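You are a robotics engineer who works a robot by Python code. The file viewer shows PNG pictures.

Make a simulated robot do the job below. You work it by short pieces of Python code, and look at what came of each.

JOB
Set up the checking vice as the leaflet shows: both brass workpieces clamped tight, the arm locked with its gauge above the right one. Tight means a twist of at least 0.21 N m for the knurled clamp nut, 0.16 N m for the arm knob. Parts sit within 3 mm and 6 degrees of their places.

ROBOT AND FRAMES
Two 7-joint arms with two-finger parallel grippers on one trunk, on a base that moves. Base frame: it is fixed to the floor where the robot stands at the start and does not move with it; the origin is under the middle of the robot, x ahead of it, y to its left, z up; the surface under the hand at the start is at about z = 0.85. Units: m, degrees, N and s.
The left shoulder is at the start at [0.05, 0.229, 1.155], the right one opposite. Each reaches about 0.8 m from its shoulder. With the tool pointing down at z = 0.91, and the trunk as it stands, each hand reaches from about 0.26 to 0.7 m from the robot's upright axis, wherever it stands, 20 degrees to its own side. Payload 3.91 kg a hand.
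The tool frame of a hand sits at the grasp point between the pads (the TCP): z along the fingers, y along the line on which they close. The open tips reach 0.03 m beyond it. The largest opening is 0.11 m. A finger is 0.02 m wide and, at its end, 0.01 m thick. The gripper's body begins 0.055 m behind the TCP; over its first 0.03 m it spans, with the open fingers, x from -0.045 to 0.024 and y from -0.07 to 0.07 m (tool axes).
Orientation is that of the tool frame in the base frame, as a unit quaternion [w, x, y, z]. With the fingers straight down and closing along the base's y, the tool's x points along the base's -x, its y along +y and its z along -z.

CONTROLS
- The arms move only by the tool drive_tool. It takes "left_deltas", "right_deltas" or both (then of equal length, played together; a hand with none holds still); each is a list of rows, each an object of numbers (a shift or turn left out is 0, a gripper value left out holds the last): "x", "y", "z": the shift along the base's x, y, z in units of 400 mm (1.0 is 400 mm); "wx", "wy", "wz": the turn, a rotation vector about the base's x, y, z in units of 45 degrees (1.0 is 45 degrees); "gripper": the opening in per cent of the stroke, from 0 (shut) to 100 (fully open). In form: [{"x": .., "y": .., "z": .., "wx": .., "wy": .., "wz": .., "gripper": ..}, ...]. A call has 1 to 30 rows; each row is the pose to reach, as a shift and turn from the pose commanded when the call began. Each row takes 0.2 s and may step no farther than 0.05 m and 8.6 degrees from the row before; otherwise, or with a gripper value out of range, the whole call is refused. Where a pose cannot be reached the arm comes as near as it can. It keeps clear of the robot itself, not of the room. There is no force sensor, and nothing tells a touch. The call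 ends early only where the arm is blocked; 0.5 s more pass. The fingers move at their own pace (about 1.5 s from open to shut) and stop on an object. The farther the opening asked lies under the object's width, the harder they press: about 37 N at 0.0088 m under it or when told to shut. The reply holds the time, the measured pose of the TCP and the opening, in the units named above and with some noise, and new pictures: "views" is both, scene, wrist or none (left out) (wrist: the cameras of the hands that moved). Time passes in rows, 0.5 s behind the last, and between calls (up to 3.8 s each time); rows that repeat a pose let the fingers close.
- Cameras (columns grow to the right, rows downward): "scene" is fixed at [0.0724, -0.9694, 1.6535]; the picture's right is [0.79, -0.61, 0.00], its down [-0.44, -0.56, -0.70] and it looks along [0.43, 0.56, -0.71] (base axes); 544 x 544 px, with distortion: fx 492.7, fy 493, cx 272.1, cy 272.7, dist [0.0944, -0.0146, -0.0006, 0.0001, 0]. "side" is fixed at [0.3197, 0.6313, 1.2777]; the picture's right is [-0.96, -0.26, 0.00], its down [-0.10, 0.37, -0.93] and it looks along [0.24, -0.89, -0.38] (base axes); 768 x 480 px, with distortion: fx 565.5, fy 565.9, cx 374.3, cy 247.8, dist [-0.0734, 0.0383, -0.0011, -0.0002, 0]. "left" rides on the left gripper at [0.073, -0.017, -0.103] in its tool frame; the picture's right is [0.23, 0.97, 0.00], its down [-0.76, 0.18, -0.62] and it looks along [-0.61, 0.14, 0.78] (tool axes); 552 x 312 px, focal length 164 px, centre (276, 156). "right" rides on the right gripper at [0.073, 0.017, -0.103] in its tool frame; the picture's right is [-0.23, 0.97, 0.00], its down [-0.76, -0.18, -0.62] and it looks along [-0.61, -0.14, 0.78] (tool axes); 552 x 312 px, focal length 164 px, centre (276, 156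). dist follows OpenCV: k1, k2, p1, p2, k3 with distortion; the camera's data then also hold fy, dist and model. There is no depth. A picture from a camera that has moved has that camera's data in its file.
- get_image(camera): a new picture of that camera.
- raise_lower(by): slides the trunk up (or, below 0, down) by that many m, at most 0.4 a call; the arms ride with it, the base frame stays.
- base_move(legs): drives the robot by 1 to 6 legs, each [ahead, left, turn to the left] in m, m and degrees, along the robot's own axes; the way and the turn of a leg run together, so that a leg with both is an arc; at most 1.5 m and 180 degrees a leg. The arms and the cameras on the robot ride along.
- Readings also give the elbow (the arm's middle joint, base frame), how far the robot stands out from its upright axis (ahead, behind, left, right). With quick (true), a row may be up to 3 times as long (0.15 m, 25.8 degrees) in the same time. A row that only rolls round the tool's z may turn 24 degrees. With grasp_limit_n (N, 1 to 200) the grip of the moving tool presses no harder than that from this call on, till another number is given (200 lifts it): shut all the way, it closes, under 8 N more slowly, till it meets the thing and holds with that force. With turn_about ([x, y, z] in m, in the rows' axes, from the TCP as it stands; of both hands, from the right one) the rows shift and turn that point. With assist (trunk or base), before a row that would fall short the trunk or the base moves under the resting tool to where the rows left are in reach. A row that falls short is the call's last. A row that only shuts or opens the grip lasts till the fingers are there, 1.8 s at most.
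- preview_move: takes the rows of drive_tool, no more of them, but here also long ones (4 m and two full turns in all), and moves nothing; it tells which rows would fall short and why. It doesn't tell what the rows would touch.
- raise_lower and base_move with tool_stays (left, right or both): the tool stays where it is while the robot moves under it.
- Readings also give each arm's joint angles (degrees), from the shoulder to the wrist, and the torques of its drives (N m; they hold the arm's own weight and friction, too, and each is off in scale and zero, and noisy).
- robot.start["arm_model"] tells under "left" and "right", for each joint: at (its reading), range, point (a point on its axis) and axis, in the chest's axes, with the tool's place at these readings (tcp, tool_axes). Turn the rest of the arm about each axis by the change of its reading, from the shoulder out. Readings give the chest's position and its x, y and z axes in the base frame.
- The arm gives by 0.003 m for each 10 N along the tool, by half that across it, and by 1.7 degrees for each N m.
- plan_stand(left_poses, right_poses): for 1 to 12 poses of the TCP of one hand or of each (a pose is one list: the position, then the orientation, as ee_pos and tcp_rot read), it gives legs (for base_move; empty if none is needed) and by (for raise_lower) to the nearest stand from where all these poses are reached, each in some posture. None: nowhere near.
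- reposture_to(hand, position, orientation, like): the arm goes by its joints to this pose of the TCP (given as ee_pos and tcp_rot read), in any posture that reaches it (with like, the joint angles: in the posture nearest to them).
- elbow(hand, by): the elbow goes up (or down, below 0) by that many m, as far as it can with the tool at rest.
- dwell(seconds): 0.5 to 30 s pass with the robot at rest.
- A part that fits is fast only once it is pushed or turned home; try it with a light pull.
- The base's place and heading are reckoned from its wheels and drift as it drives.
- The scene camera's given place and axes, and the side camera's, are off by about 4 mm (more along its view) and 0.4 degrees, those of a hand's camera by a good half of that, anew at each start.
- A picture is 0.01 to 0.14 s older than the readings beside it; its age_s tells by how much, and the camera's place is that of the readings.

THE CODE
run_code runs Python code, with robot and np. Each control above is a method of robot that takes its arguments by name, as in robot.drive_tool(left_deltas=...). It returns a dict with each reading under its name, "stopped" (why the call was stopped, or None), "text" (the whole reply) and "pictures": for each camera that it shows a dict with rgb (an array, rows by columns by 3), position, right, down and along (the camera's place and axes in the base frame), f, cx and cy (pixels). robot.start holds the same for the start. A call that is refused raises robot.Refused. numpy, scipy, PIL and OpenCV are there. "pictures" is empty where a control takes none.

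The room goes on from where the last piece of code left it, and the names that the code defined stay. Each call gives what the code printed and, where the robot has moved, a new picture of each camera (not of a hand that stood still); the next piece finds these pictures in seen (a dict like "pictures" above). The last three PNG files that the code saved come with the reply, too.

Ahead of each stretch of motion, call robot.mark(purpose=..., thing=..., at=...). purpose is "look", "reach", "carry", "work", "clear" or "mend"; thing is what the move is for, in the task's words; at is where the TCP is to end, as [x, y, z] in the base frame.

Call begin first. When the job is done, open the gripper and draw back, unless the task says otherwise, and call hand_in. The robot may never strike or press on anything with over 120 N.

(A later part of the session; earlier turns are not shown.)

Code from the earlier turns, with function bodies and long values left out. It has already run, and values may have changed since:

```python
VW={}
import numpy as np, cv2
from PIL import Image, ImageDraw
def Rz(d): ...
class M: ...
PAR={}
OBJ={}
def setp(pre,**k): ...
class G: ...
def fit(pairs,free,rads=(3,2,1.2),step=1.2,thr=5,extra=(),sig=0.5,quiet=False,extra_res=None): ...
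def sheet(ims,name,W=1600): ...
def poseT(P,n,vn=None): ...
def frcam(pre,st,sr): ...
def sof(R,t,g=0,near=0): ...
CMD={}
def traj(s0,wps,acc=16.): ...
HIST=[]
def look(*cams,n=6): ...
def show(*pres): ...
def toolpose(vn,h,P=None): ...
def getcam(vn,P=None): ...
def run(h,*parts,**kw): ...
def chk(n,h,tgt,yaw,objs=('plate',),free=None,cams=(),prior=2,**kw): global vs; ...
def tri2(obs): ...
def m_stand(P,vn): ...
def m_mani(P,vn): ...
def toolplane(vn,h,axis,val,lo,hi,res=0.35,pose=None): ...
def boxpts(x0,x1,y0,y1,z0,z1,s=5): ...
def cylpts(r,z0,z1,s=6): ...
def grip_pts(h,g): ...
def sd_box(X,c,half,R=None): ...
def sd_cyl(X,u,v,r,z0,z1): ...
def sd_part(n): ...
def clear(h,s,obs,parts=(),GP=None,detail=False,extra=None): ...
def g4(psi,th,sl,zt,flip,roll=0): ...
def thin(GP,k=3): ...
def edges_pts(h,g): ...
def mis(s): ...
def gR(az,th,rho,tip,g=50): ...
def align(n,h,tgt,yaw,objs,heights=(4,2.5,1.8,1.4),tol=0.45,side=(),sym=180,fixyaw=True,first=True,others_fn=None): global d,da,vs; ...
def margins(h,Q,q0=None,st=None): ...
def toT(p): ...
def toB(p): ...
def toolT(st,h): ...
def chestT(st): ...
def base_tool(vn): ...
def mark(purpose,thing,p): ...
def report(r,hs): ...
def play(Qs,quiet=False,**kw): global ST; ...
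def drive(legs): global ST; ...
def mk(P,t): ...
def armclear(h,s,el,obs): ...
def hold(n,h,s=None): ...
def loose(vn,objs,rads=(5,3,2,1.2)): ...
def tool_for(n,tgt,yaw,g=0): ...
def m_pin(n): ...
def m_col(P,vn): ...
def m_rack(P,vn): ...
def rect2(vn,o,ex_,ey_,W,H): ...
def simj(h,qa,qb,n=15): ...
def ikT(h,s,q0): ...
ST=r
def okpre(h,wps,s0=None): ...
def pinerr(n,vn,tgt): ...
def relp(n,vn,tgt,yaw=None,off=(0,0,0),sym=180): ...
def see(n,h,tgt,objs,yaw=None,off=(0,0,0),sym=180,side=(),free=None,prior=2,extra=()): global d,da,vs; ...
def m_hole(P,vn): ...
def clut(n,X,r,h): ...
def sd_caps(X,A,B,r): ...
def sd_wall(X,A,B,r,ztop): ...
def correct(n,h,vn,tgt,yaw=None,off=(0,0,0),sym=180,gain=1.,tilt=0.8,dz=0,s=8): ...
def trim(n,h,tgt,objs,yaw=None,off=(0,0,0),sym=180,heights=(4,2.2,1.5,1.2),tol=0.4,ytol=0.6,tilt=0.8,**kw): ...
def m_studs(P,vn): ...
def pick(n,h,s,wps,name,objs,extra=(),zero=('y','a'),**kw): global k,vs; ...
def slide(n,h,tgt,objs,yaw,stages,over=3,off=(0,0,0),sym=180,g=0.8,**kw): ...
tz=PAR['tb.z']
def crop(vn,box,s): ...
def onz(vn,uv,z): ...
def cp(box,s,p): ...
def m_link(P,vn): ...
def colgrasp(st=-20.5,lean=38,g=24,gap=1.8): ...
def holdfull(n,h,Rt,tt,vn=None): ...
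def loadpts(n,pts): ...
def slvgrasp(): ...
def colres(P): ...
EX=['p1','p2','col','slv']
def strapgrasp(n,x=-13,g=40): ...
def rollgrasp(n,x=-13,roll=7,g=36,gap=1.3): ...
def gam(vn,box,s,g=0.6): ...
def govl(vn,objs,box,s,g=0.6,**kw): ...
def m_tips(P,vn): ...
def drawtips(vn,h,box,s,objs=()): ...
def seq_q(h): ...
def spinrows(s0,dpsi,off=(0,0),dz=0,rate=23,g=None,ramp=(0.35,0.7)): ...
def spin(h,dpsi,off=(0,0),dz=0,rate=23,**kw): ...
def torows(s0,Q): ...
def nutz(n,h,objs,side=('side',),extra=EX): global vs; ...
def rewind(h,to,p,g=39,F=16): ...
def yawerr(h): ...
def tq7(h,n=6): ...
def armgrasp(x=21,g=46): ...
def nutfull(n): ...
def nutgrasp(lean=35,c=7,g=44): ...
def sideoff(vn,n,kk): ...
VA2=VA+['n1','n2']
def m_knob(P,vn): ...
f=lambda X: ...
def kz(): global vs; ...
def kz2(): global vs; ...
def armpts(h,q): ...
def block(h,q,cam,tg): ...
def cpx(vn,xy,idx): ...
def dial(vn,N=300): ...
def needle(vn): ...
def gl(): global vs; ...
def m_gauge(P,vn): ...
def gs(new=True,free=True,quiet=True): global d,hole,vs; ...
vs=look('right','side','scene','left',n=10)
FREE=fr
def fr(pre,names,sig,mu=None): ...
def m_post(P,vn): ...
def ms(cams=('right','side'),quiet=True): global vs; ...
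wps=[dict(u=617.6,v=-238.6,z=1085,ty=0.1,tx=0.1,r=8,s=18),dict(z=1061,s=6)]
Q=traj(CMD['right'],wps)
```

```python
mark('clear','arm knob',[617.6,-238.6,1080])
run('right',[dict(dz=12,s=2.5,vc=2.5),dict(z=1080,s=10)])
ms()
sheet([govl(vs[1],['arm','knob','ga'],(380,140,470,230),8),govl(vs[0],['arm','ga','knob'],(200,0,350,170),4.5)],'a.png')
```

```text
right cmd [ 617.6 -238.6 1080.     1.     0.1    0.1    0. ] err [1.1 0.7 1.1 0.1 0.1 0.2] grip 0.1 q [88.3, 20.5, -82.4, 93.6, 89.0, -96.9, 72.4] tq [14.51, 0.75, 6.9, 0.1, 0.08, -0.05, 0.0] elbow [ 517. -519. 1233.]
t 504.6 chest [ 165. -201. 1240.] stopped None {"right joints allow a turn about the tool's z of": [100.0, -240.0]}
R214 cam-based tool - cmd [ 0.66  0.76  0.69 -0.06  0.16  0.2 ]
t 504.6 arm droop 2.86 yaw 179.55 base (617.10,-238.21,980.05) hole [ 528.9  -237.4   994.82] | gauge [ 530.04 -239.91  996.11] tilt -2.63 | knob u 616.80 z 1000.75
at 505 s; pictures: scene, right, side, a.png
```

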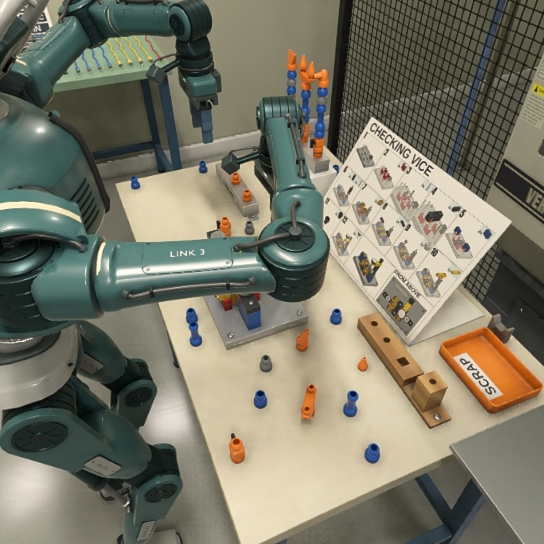

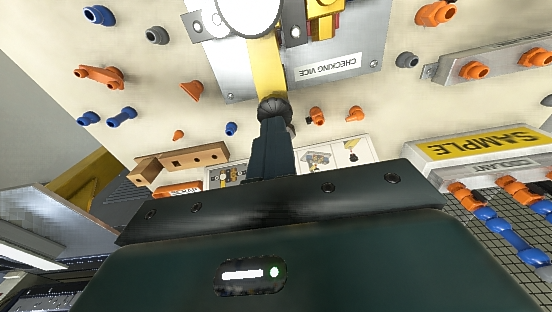

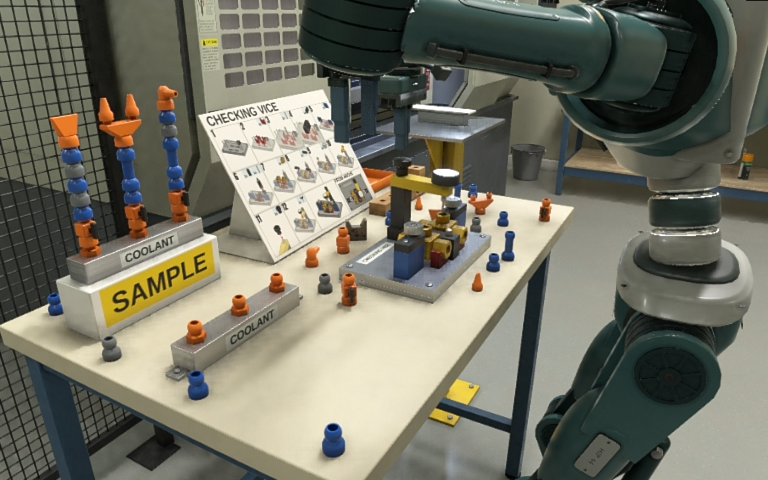

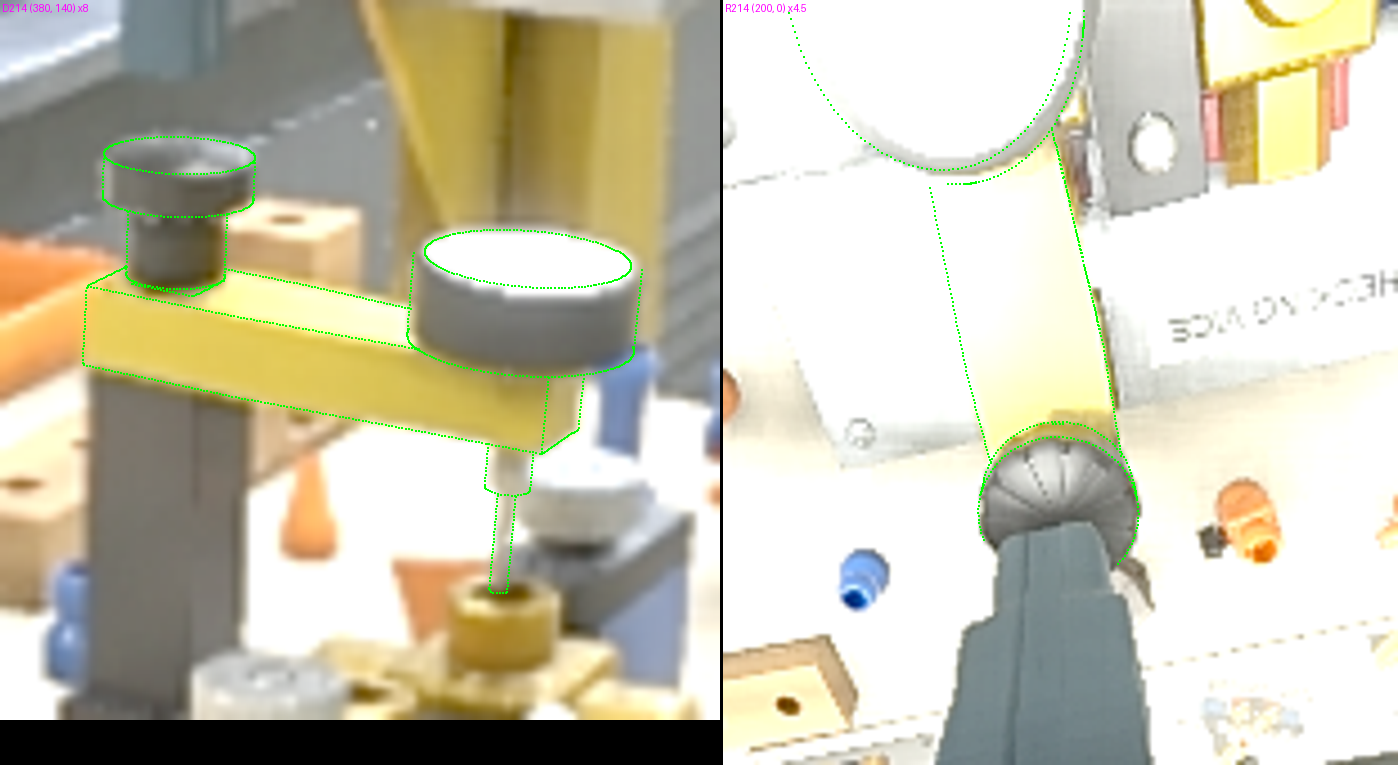

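```python
for w in ('p1','p2','col','p1p','p2p'): show(w)
print('rack: column top - dowel top',PAR['col.z']-(PAR['p1.z']+PAR['p2.z'])/2,'| plate:',145.53-(PAR['p1p.z']+PAR['p2p.z'])/2)
# rectify the leaflet from the best views
import cv2
A0=np.array([786,-53,854.]);A1=np.array([933,-49,1114.]);B0=np.array([786,-467,854.])
def leaf(vn,x0,x1,y0,y1,ppm=4):
    c=getcam(vn); ex=(B0-A0)/np.linalg.norm(B0-A0); ey=(A0-A1)/np.linalg.norm(A0-A1)
    X,Y=np.meshgrid(np.arange(x0,x1,1/ppm),np.arange(y0,y1,1/ppm)); P_=A1+X[...,None]*ex+Y[...,None]*ey
    uv=c.proj(P_.reshape(-1,3)).astype(np.float32).reshape(*X.shape,2); return Image.fromarray(cv2.remap(VW[vn]['rgb'],uv[...,0],uv[...,1],cv2.INTER_CUBIC))
def bestv(x,y,n=3):
    ex=(B0-A0)/np.linalg.norm(B0-A0); ey=(A0-A1)/np.linalg.norm(A0-A1); p=A1+x*ex+y*ey; out=[]
    for vn_,v_ in VW.items():
        try:
            if v_['cam'] not in('left','right'): continue
            c=getcam(vn_); uv=c.proj(np.array([p,p+ex*10,p+ey*10]))
            R_,t_=toolpose(vn_,v_['cam']); q=R_.T@(p-c.o)
            if q@np.array([-.61,.14 if v_['cam']=='left' else -.14,.78])<20: continue
            if 25<uv[0,0]<527 and 20<uv[0,1]<(150 if 80<uv[0,0]<460 else 240) and not (200<uv[0,0]<350 and uv[0,1]>90):
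                out.append((np.linalg.svd(uv[1:]-uv[0])[1].min(),vn_))
        except Exception: pass
    return sorted(out)[::-1][:n]
leaf('S211',0,415,0,300,3.5).save('a.png')
for xy in ((45,160),(45,250),(125,250),(210,250),(370,80)): print(xy,bestv(*xy))
```

```text
p1: u=755.10 v=-413.70 z=72.30
p2: u=755.00 v=-458.80 z=72.30
col: u=754.16 v=-513.24 z=144.78 a=-0.23
p1p: u=561.30 v=-198.55 z=75.32 a=0.06 tx=0.00 ty=0.00
p2p: u=501.30 v=-198.30 z=75.58 a=-0.05 tx=0.00 ty=0.00
rack: column top - dowel top 72.4787775786832 | plate: 70.07880418342691
(45, 160) [(np.float64(7.322562200486068), 'L189'), (np.float64(7.22805307321502), 'L190'), (np.float64(7.067432927869331), 'L191')]
(45, 250) [(np.float64(8.823961988956524), 'L144'), (np.float64(8.752528309925808), 'L141'), (np.float64(8.718315547082744), 'L140')]
(125, 250) [(np.float64(9.820384042790666), 'L171'), (np.float64(9.71000058323693), 'L170'), (np.float64(8.839958142765111), 'R89')]
(210, 250) [(np.float64(10.798115511672728), 'R80'), (np.float64(10.762369038721951), 'R82'), (np.float64(10.756813064506533), 'R81')]
(370, 80) [(np.float64(8.979953131376881), 'R202'), (np.float64(4.324684025023269), 'L210'), (np.float64(4.306515739181268), 'L211')]
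at 505 s; pictures: a.png
```

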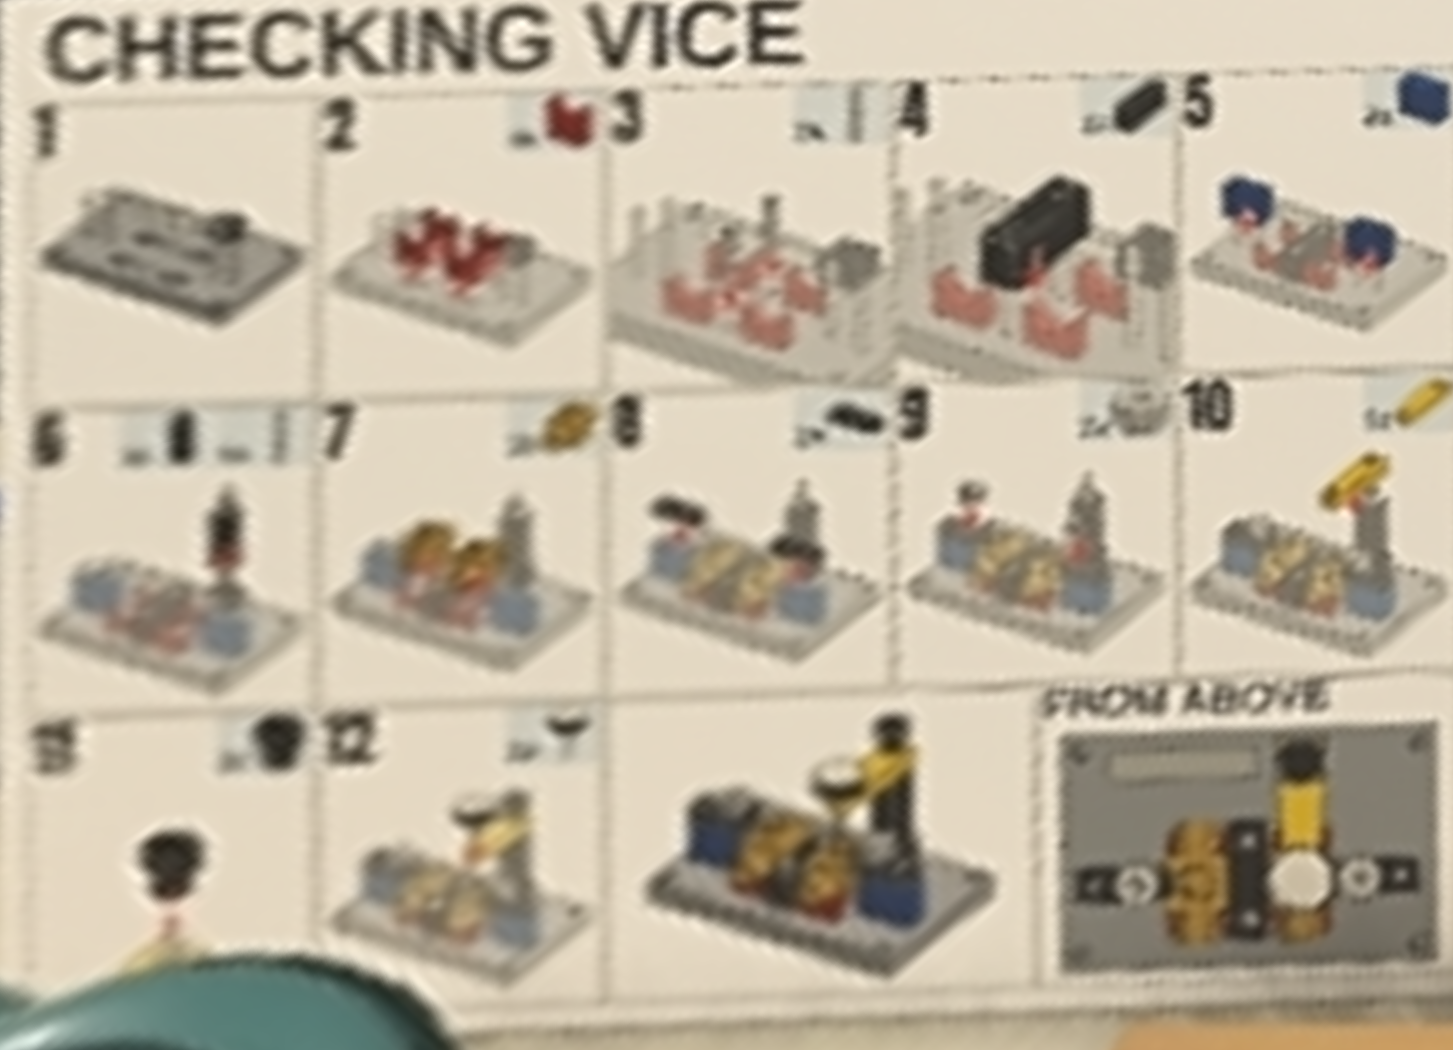

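```python
ims=[leaf('L189',5,95,112,205,8),leaf('L144',5,95,200,295,8)]
sheet(ims,'a.png')
ims=[leaf('L171',88,178,195,290,7),leaf('R80',170,300,190,290,7)]
sheet(ims,'b.png')
```

```text
at 505 s; pictures: a.png, b.png
```

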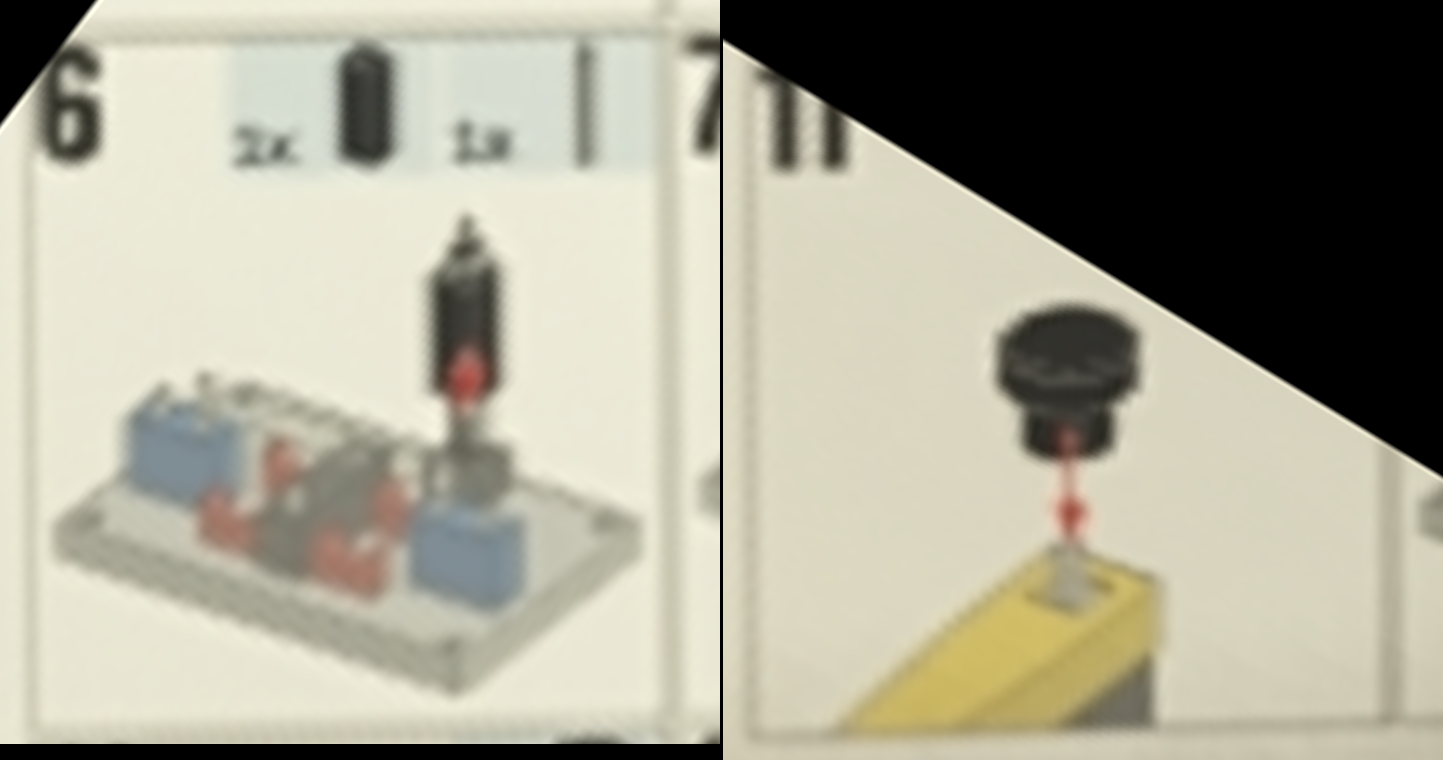

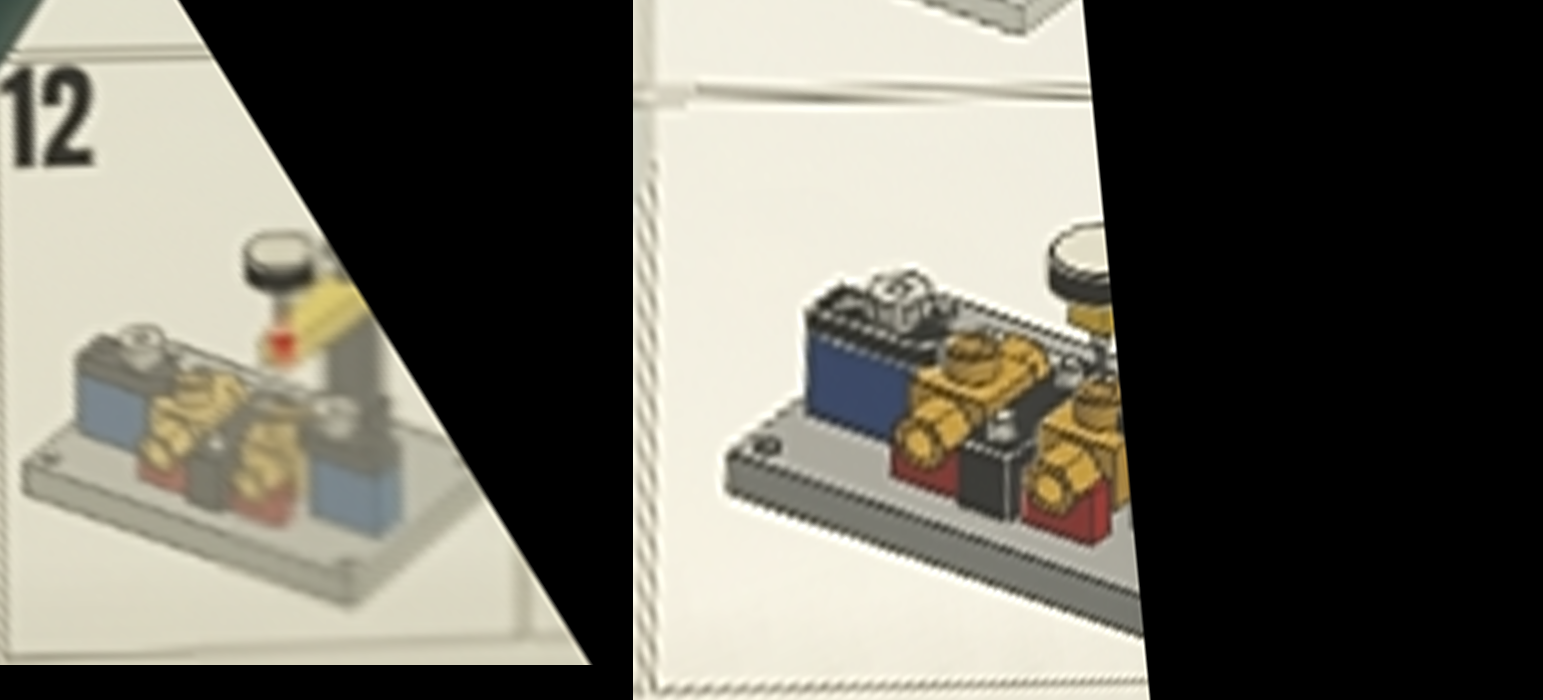

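```python
for i,(c_,r_) in enumerate(HIST[:112]):
    for h in ('left','right'):
        s=c_[h]
        if 440<s[0]<640 and -320<s[1]<-80 and (i==0 or np.abs(HIST[i-1][0][h]-s).max()>0.01):
            R,t=toolT(r_,h); e=sof(R,t,0,s[3])[:6]-s[:6]
            print(i,r_.get('clock'),h[0],np.round(s[:4],1),'g',int(s[6]),'z %.1f'%t[2],'err',np.round(e[:3],1),'grip %.1f'%(r_[h+'_grip_width']*1000),r_[h+'_joint torques'][:4])
```

```text
.   906.4  -89.9] g 0 z 907.4 err [-0.5 -0.7  1. ] grip 15.4 [11.77, -0.52, 4.09, -0.25]
5 15.3 l [ 562.5 -237.   901.4  -89.9] g 0 z 907.3 err [-0.6 -0.7  5.9] grip 15.4 [8.45, -0.34, 1.46, -1.88]
6 16.0 l [ 562.5 -237.   909.5  -89.9] g 0 z 907.4 err [-0.4 -0.7 -2.1] grip 15.4 [14.75, -0.43, 6.59, 0.06]
7 16.7 l [ 562.7 -237.4  907.5  -89.9] g 34 z 906.9 err [-0.1  1.  -0.6] grip 34.3 [12.99, -1.39, 5.26, 0.07]
9 23.4 l [ 562.4 -159.7  926.2  -89.9] g 0 z 924.2 err [-0.3  2.7 -2. ] grip 15.5 [13.33, -0.28, 5.6, 0.55]
10 24.1 l [ 562.2 -162.2  921.4  -89.9] g 0 z 920.1 err [ 0.4  1.3 -1.3] grip 15.5 [13.91, 0.09, 5.88, 0.55]
11 24.8 l [ 561.5 -161.6  915.1  -89.9] g 0 z 913.1 err [ 0.1  2.1 -2. ] grip 15.5 [12.17, -1.8, 5.43, 0.63]
12 25.7 l [ 561.5 -161.6  900.7  -89.9] g 0 z 905.3 err [-0.2  1.3  4.6] grip 15.5 [8.95, -1.29, 2.82, 0.74]
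13 26.3 l [ 561.5 -161.6  909.2  -89.9] g 0 z 907.1 err [-0.1  1.3 -2.1] grip 15.5 [13.43, -1.3, 6.56, 1.31]
14 26.9 l [ 561.5 -161.6  912.2  -89.9] g 0 z 908.8 err [-0.1  2.2 -3.4] grip 15.5 [13.72, -1.16, 6.67, 1.33]
15 28.3 l [ 561.5 -161.6  894.   -89.9] g 0 z 902.7 err [0.8 2.  8.7] grip 15.5 [3.84, -2.16, -0.43, -1.66]
16 29.3 l [ 561.5 -161.6  911.5  -89.9] g 0 z 908.9 err [ 0.6  1.7 -2.6] grip 15.5 [13.6, -1.14, 6.41, 1.21]
17 30.0 l [ 561.5 -161.6  904.6  -89.9] g 0 z 904.5 err [ 0.3  2.6 -0.1] grip 15.5 [11.93, -1.87, 5.6, 0.9]
18 30.5 l [ 561.5 -161.6  904.6  -89.9] g 32 z 904.1 err [-0.6 -0.4 -0.5] grip 32.4 [12.06, 0.95, 4.9, -0.4]
22 40.7 l [ 500.6 -159.5  928.2  -89.9] g 0 z 928.7 err [-2.1  0.6  0.5] grip 15.5 [12.06, 0.19, 5.39, 0.19]
23 41.3 l [ 500.9 -159.   922.7  -89.9] g 0 z 923.5 err [-1.1  1.5  0.8] grip 15.5 [11.86, 0.31, 5.03, 0.47]
24 42.3 l [ 500.9 -159.   904.4  -89.9] g 0 z 907.5 err [-0.2  1.3  3.1] grip 15.5 [10.52, -0.63, 4.41, -0.05]
29 88.6 l [ 500.4 -226.6  929.9  -89.7] g 0 z 928.3 err [ 0.7  1.2 -1.6] grip 15.2 [12.04, -0.92, 5.58, 1.47]
30 89.2 l [ 500.  -228.1  925.5  -89.7] g 0 z 924.3 err [ 0.3  1.6 -1.2] grip 15.2 [11.17, -0.52, 5.21, 1.34]
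31 89.6 l [ 500.  -228.7  922.6  -89.7] g 0 z 921.5 err [ 0.7  0.8 -1.1] grip 15.2 [11.44, -0.8, 5.26, 1.54]
32 90.6 l [ 500.  -228.7  905.7  -90. ] g 0 z 906.8 err [0.8 1.5 1.1] grip 15.2 [9.86, 0.54, 4.28, 0.55]
37 110.1 r [ 561.5 -198.5  960.    90. ] g 0 z 958.6 err [ 0.8 -0.3 -1.4] grip 10.4 [13.28, -0.97, 6.75, 1.93]
38 110.8 r [ 561.1 -197.1  952.3   90. ] g 0 z 952.2 err [ 1.   0.7 -0.1] grip 10.4 [13.12, -0.88, 6.69, 2.01]
39 111.8 r [ 561.1 -197.1  942.    90. ] g 0 z 942.0 err [-0.1 -0.1  0. ] grip 10.4 [12.95, -0.27, 6.6, 1.85]
40 112.7 r [ 561.1 -197.1  928.3   90. ] g 0 z 933.7 err [ 0.8 -0.   5.4] grip 10.4 [8.73, -0.26, 2.68, 0.01]
41 113.5 r [ 561.1 -197.1  939.3   90. ] g 0 z 938.9 err [-0.5  0.7 -0.4] grip 10.4 [13.32, -0.32, 6.37, 1.81]
42 114.0 r [ 561.1 -197.1  932.3   90. ] g 0 z 932.7 err [0.5 0.  0.4] grip 10.4 [11.42, -0.93, 5.08, 1.42]
43 114.7 r [ 561.1 -197.1  933.3   90. ] g 24 z 932.7 err [ 0.4  0.1 -0.6] grip 23.9 [13.24, -0.19, 6.32, 2.43]
46 123.2 r [ 501.  -197.1  958.    90. ] g 0 z 956.2 err [ 0.6  0.7 -1.8] grip 10.7 [11.76, -0.53, 6.09, 1.8]
47 123.8 r [ 500.3 -198.2  951.5   90. ] g 0 z 951.2 err [ 0.   0.6 -0.3] grip 10.7 [11.9, 0.03, 6.36, 2.18]
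48 124.3 r [ 501.  -198.5  948.3   90. ] g 0 z 947.5 err [ 1.1  0.  -0.8] grip 10.7 [11.9, -0.02, 6.35, 1.76]
49 125.5 r [ 501.  -198.5  930.2   90. ] g 0 z 933.6 err [0.2 0.6 3.4] grip 10.7 [9.84, -1.16, 4.44, 1.1]
50 126.2 r [ 501.3 -199.   931.7   90. ] g 24 z 932.5 err [-0.4  1.3  0.8] grip 23.5 [11.58, -0.16, 6.3, 2.17]
52 134.2 r [ 530.9 -197.6  980.5   -0.4] g 0 z 980.7 err [-3.9  0.5  0.2] grip 30.0 [14.51, -1.22, 8.57, 2.01]
53 135.0 r [ 533.9 -197.9  973.9    0.5] g 0 z 974.0 err [-3.7  0.1  0.1] grip 30.0 [14.5, -0.81, 8.75, 2.02]
54 136.1 r [ 533.9 -197.9  961.6    0.5] g 0 z 961.1 err [-1.6  0.9 -0.5] grip 30.0 [14.9, -1.06, 8.94, 2.48]
55 137.3 r [ 533.  -198.9  939.6    0.5] g 0 z 939.2 err [-0.7  2.5 -0.4] grip 30.0 [14.82, -0.62, 8.9, 3.03]
56 138.3 r [ 532.1 -199.   913.7    0.5] g 0 z 919.2 err [-0.5  1.   5.5] grip 30.0 [11.86, -0.83, 5.34, 1.82]
59 147.8 l [ 531.  -296.9 1017.7  -89.9] g 0 z 1019.0 err [-0.7  0.4  1.3] grip 27.9 [13.44, -0.06, 6.34, -0.19]
60 148.6 l [ 532.1 -296.4 1008.9  -90.7] g 0 z 1010.8 err [-1.5  0.3  1.9] grip 27.9 [13.44, -0.18, 6.18, -0.14]
61 149.1 l [ 533.1 -296.3 1007.3  -90.7] g 0 z 1007.8 err [-2.   1.4  0.5] grip 27.9 [13.4, -0.06, 6.13, 0.21]
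62 149.6 l [ 532.4 -296.5 1006.2  -90.7] g 0 z 1008.7 err [-1.5 -0.7  2.5] grip 27.9 [13.45, -1.23, 6.36, -0.64]
63 150.1 l [ 531.7 -296.8 1005.6  -90.7] g 0 z 1007.7 err [-1.8 -0.1  2.1] grip 27.9 [13.36, -0.13, 6.29, -0.32]
64 151.2 l [ 531.7 -296.8  998.5  -90.7] g 0 z 999.4 err [-1.1 -0.1  0.9] grip 27.9 [14.08, -1.77, 6.54, -0.21]
65 152.0 l [ 532.  -296.2  981.3  -90.7] g 0 z 981.6 err [-1.2  0.   0.3] grip 27.9 [13.67, -0.44, 6.33, -0.01]
66 153.4 l [ 532.3 -296.2  951.   -90.7] g 0 z 951.9 err [-1.2  0.6  0.9] grip 27.9 [13.82, -1.53, 6.27, -0.11]
67 154.7 l [ 532.  -296.6  920.5  -90.7] g 0 z 924.9 err [-0.8  0.9  4.4] grip 27.9 [11.39, -0.67, 4.22, -0.05]
68 155.6 l [ 532.  -296.6  923.5  -90.7] g 41 z 924.0 err [-0.1 -0.2  0.5] grip 40.4 [13.31, -1.03, 5.34, 0.44]
71 167.2 l [ 531.7  -98.8 1017.7  -90.2] g 0 z 1017.1 err [ 0.2  2.1 -0.6] grip 27.8 [12.21, 0.75, 5.58, 0.08]
72 167.9 l [ 532.   -99.8 1010.3  -90.2] g 0 z 1010.0 err [-0.2  1.2 -0.3] grip 27.8 [12.34, -0.26, 5.73, -0.17]
73 168.4 l [ 532.2 -100.8 1008.1  -90.2] g 0 z 1008.8 err [-0.2  3.3  0.7] grip 27.8 [12.44, 0.86, 5.6, 0.24]
74 168.9 l [ 531.3 -101.2 1006.8  -90.2] g 0 z 1006.5 err [-0.5  2.6 -0.3] grip 27.8 [12.61, -0.11, 5.53, 0.18]
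75 169.8 l [ 531.3 -101.2  999.   -90.2] g 0 z 999.6 err [-1.1  2.8  0.6] grip 27.8 [12.22, 0.71, 5.77, -0.1]
76 170.8 l [ 531.3 -101.6  978.7  -90.2] g 0 z 979.3 err [-0.7  2.5  0.6] grip 27.8 [12.0, 0.51, 5.96, 0.08]
77 172.9 l [ 531.3 -101.6  920.3  -90.2] g 0 z 924.6 err [0.6 2.  4.3] grip 27.8 [9.68, 0.64, 3.45, -0.14]
78 173.6 l [ 531.3 -101.6  923.3  -90.2] g 41 z 924.4 err [0.1 3.  1.1] grip 40.8 [12.4, 0.86, 5.06, 1.09]
82 182.2 r [ 620.9 -237.6 1026.8    0.2] g 0 z 1027.4 err [1.8 3.1 0.6] grip 0.0 [14.04, 0.15, 6.53, 0.73]
87 193.4 r [ 619.  -262.1  972.2   89.6] g 0 z 970.4 err [-0.7  2.1 -1.8] grip 15.4 [13.42, 2.26, 8.29, 2.65]
88 194.2 r [ 619.  -262.1  966.2   89.6] g 0 z 966.0 err [ 0.7  0.7 -0.2] grip 15.4 [13.35, 1.4, 8.03, 2.63]
89 194.8 r [ 618.2 -261.8  965.3   89.6] g 0 z 965.1 err [ 1.4  1.1 -0.2] grip 15.4 [12.98, 1.37, 7.9, 3.06]
90 195.4 r [ 617.6 -261.8  964.5   89.6] g 0 z 963.1 err [ 2.   0.5 -1.4] grip 15.4 [12.96, 2.36, 8.1, 2.98]
91 196.1 r [ 617.6 -261.8  957.3   89.6] g 0 z 956.9 err [ 0.5  0.8 -0.4] grip 15.4 [12.75, 2.28, 7.38, 3.58]
92 197.0 r [ 617.6 -261.4  939.7   89.6] g 0 z 940.2 err [0.9 1.9 0.5] grip 15.4 [12.11, 1.11, 6.92, 3.52]
93 197.9 r [ 617.6 -261.4  922.2   89.6] g 0 z 925.1 err [1.  1.3 2.9] grip 15.4 [10.07, 1.88, 4.89, 2.52]
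94 198.6 r [ 617.6 -261.4  924.7   89.6] g 27 z 925.2 err [0.  0.7 0.5] grip 26.6 [12.65, 2.34, 6.38, 2.72]
102 214.7 r [ 619.8 -238.  1103.8   -0.2] g 0 z 1104.0 err [0.2 1.3 0.2] grip 29.8 [14.49, 0.78, 7.19, 0.13]
103 215.7 r [ 618.7 -239.7 1082.7   -0.2] g 0 z 1083.3 err [0.  1.2 0.6] grip 29.8 [14.46, -0.36, 7.0, -0.15]
104 216.4 r [ 618.7 -238.6 1080.    -0.2] g 0 z 1080.6 err [-1.2  1.7  0.6] grip 29.8 [14.74, 0.41, 7.07, 0.08]
105 216.9 r [ 619.3 -239.1 1078.8   -0.2] g 0 z 1080.9 err [0.7 2.4 2.1] grip 29.8 [14.54, 0.65, 7.14, -0.16]
106 218.0 r [ 619.3 -239.1 1070.3   -0.2] g 0 z 1072.2 err [0.5 0.2 1.9] grip 29.8 [14.31, 0.11, 7.07, 0.1]
107 219.8 r [ 619.3 -238.6 1023.2   -0.2] g 0 z 1023.8 err [-0.5  0.9  0.6] grip 29.8 [14.73, 0.3, 7.09, 0.54]
108 221.5 r [ 619.3 -237.8  976.3   -0.2] g 0 z 981.9 err [-0.7  1.2  5.6] grip 29.8 [12.14, 0.12, 4.64, 0.84]
109 222.2 r [ 619.3 -237.8  979.8   -0.2] g 42 z 980.0 err [-0.6  0.7  0.2] grip 41.9 [14.37, 0.84, 6.83, 1.24]
at 505 s; pictures: none, as the robot has not moved
```

```python
best=None
for pk in ([600,-560,1120],[560,-600,1100],[640,-560,1100],[520,-640,1080],[600,-640,1060]):
    wps=[dict(z=1110,dv=-15,r=20,s=25),dict(p=np.array(pk,float),a=-10,ty=0,tx=0,g=70)]
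    Q=traj(CMD['right'],wps); mm=margins('right',Q)
    print(pk,'margin %.0f'%min(m[2] for m in mm),'scene',block('right',mm[-1][0],'S211',[np.array([530,-237,1000.]),np.array([530,-300,900.]),np.array([700,-355,870.])]),'clear %.0f'%min(clear('right',q,['leaflet','vice','clutter','rack'],['ga']) for q in Q[1:]))
pk=[560,-600,1100]
wps=[dict(z=1110,dv=-15,r=20,s=25),dict(p=np.array(pk,float),a=-10,ty=0,tx=0,g=70)]
assert okpre('right',wps)
mark('clear','checking vice',pk)
run('right',wps)
vs=look('right','side','scene','left',n=8)
sheet([crop(vs[1],(330,140,510,310),4.5),crop(vs[2],(175,205,325,355),5)],'a.png')
```

```text
[600, -560, 1120] margin 20 scene [78. 33. 33.] clear 42
[560, -600, 1100] margin 19 scene [92. 44. 20.] clear 42
[640, -560, 1100] margin 22 scene [92. 43. 18.] clear 41
[520, -640, 1080] margin 20 scene [108.  57.   3.] clear 42
[600, -640, 1060] margin 22 scene [132.  79.  30.] clear 41
preview: every row is in reach | my margin 19 err 0.0 end q [105.  80. -98. 109.  95. -96.  40.]
right cmd [ 560. -600. 1100.  -10.    0.    0.   70.] err [ 0.5  1.6  0.6 -0.2  0.1 -0. ] grip 69.8 q [85.6, 79.1, -75.8, 108.8, 92.5, -99.7, 40.4] tq [8.17, 0.89, 6.59, -0.49, 0.07, -0.04, -0.06] elbow [ 296. -730. 1238.]
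t 507.8 chest [ 165. -202. 1241.] stopped None {"right joints allow a turn about the tool's z of": [130.0, -210.0]}
R215 cam-based tool - cmd [ 0.13  1.66  0.53 -0.14  0.32  0.08]
L215 cam-based tool - cmd [-1.32  0.73  0.24  0.02  0.38  0.16]
at 508 s; pictures: scene, right, side, a.png
```

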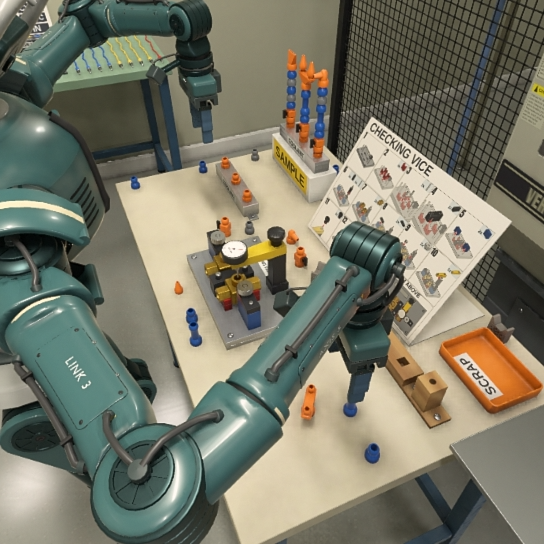

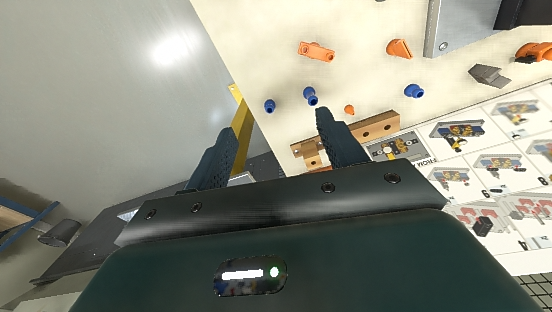

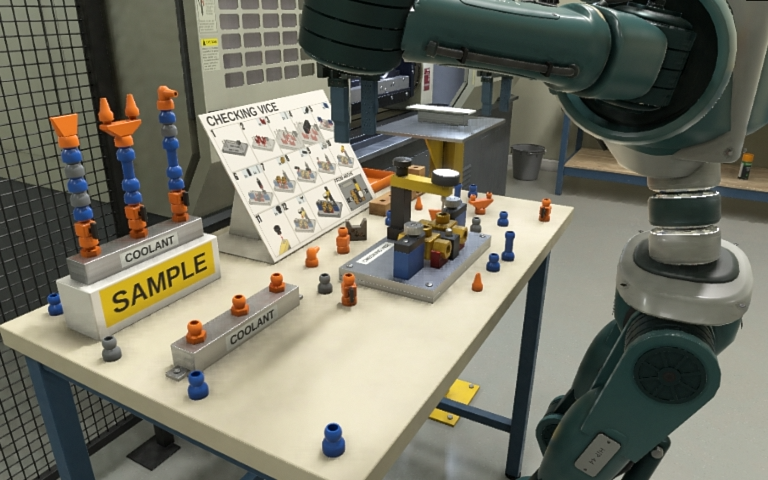

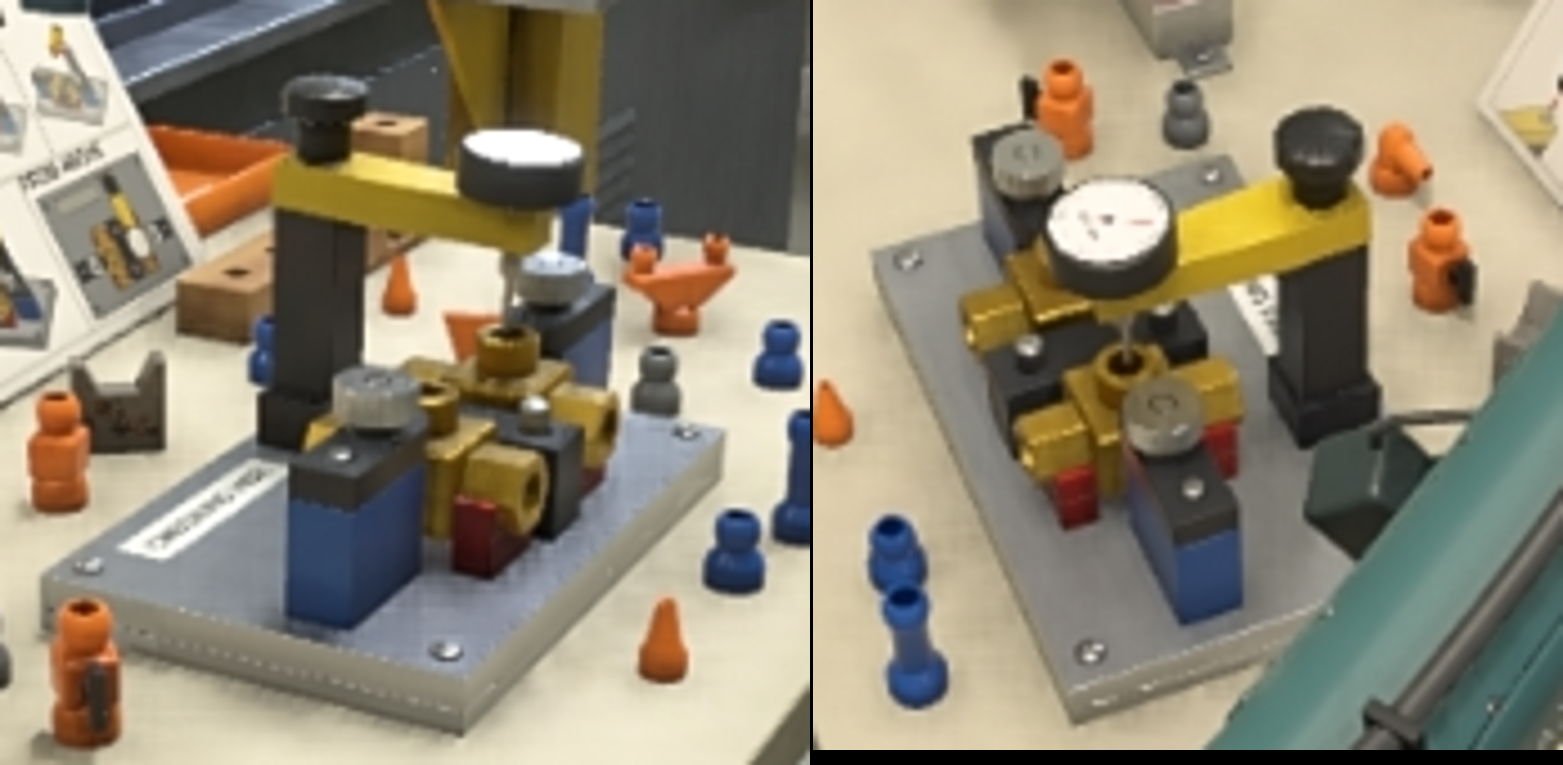

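```python
Rv,D,S,Lv=vs
setp('gap',u=528.8,v=-237.4,z=146.8,ty=-3.0)
for it in range(2):
    fit({D:['ga','arm','knob','slv'],S:['ga','arm','knob','slv']},FREE,extra=EX+VA2,quiet=it==0)
R,t=poseT(PAR,'arm',D); hole=t+R@np.array([PAR['AR.d'],0,PAR['AR.H']]); Rg,tg_=poseT(PAR,'ga',D)
print('hole',hole.round(2),'gauge',tg_.round(2),'tip',(tg_-Rg[:,2]*PAR['GA.L2']).round(2),'boss',PAR['w2p.u'],PAR['w2p.v'])
for w in ('V1p','V2p','V3p','V4p','fenp','b1p','b2p','w1p','w2p','s1p','s2p','n1p','n2p'): show(w)
P0=robot.start['pictures']
def pair(a,b,box,s):
    x0,y0,x1,y1=box; return [Image.fromarray(x[y0:y1,x0:x1]).resize((int((x1-x0)*s),int((y1-y0)*s)),Image.BICUBIC) for x in (a,b)]
sheet(pair(P0['scene']['rgb'],VW['S211']['rgb'],(110,120,544,490),1.8),'a.png')
sheet(pair(P0['side']['rgb'],VW[D]['rgb'],(30,140,590,470),1.4),'b.png')
```

```text
D215/ga n280 e0.42 D215/arm n260 e0.19 D215/knob n198 e0.43 D215/slv n183 e0.15 S215/ga n270 e0.29 S215/arm n226 e0.21 S215/knob n179 e0.18 S215/slv n191 e0.23
armp: a=179.94(0.31) u=617.20(0.24) ty=3.18(0.22) v=-237.81(0.21) z=130.39(0.17) 
gap: u=528.94(0.14) v=-237.40(0.22) z=146.78(0.14) ty=-3.00(0.26) tx=-0.41(0.30) 
knobp: u=617.23(0.25) v=-237.63(0.24) z=150.71(0.18) ty=-1.79(0.58) 
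slvp: u=618.61(0.23) ty=-0.72(0.29) z=48.99(0.27) 
hole [ 528.91 -237.61  994.63] gauge [ 528.94 -237.4   996.74] tip [ 532.08 -237.83  936.93] boss 530.5422058274071 -237.58034410527503
V1p: u=562.70 v=-237.84 z=9.67 a=-90.10
V2p: u=562.12 v=-160.08 z=9.79 a=90.18
V3p: u=500.81 v=-159.11 z=10.10 a=-90.32
V4p: u=499.90 v=-237.57 z=10.11 a=89.81
fenp: u=530.82 v=-198.17 z=22.76 a=-0.16
b1p: u=532.09 v=-100.73 z=22.70 a=-89.96
b2p: u=531.60 v=-296.52 z=22.70 a=-90.26
w1p: u=531.52 v=-159.37 z=35.20 a=-0.26
w2p: u=530.54 v=-237.58 z=35.20 a=0.33
s1p: u=531.34 v=-116.06 z=71.93 a=-90.23 ty=-0.19
s2p: u=530.52 v=-281.47 z=71.20 a=89.98
n1p: u=531.61 v=-115.49 z=85.83 a=0.00
n2p: u=531.09 v=-281.35 z=85.30 a=0.00
at 508 s; pictures: a.png, b.png
```

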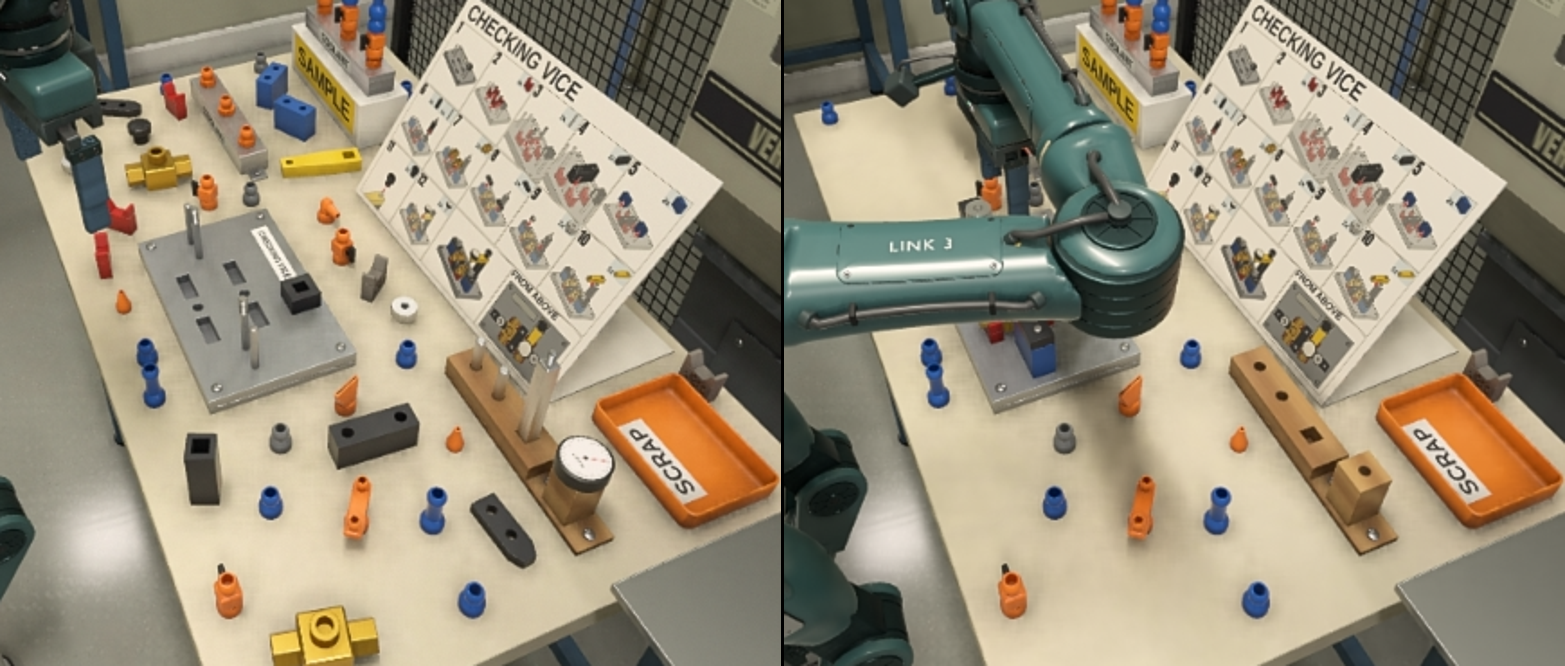

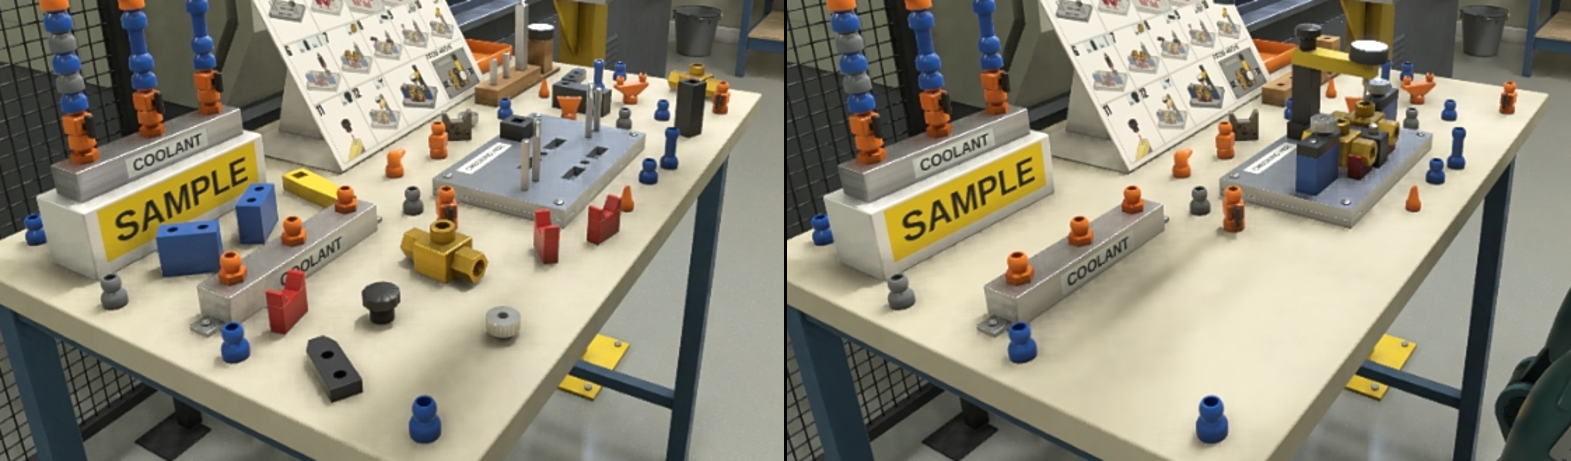

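Request:
hand_in()

```text
Handed in.
```

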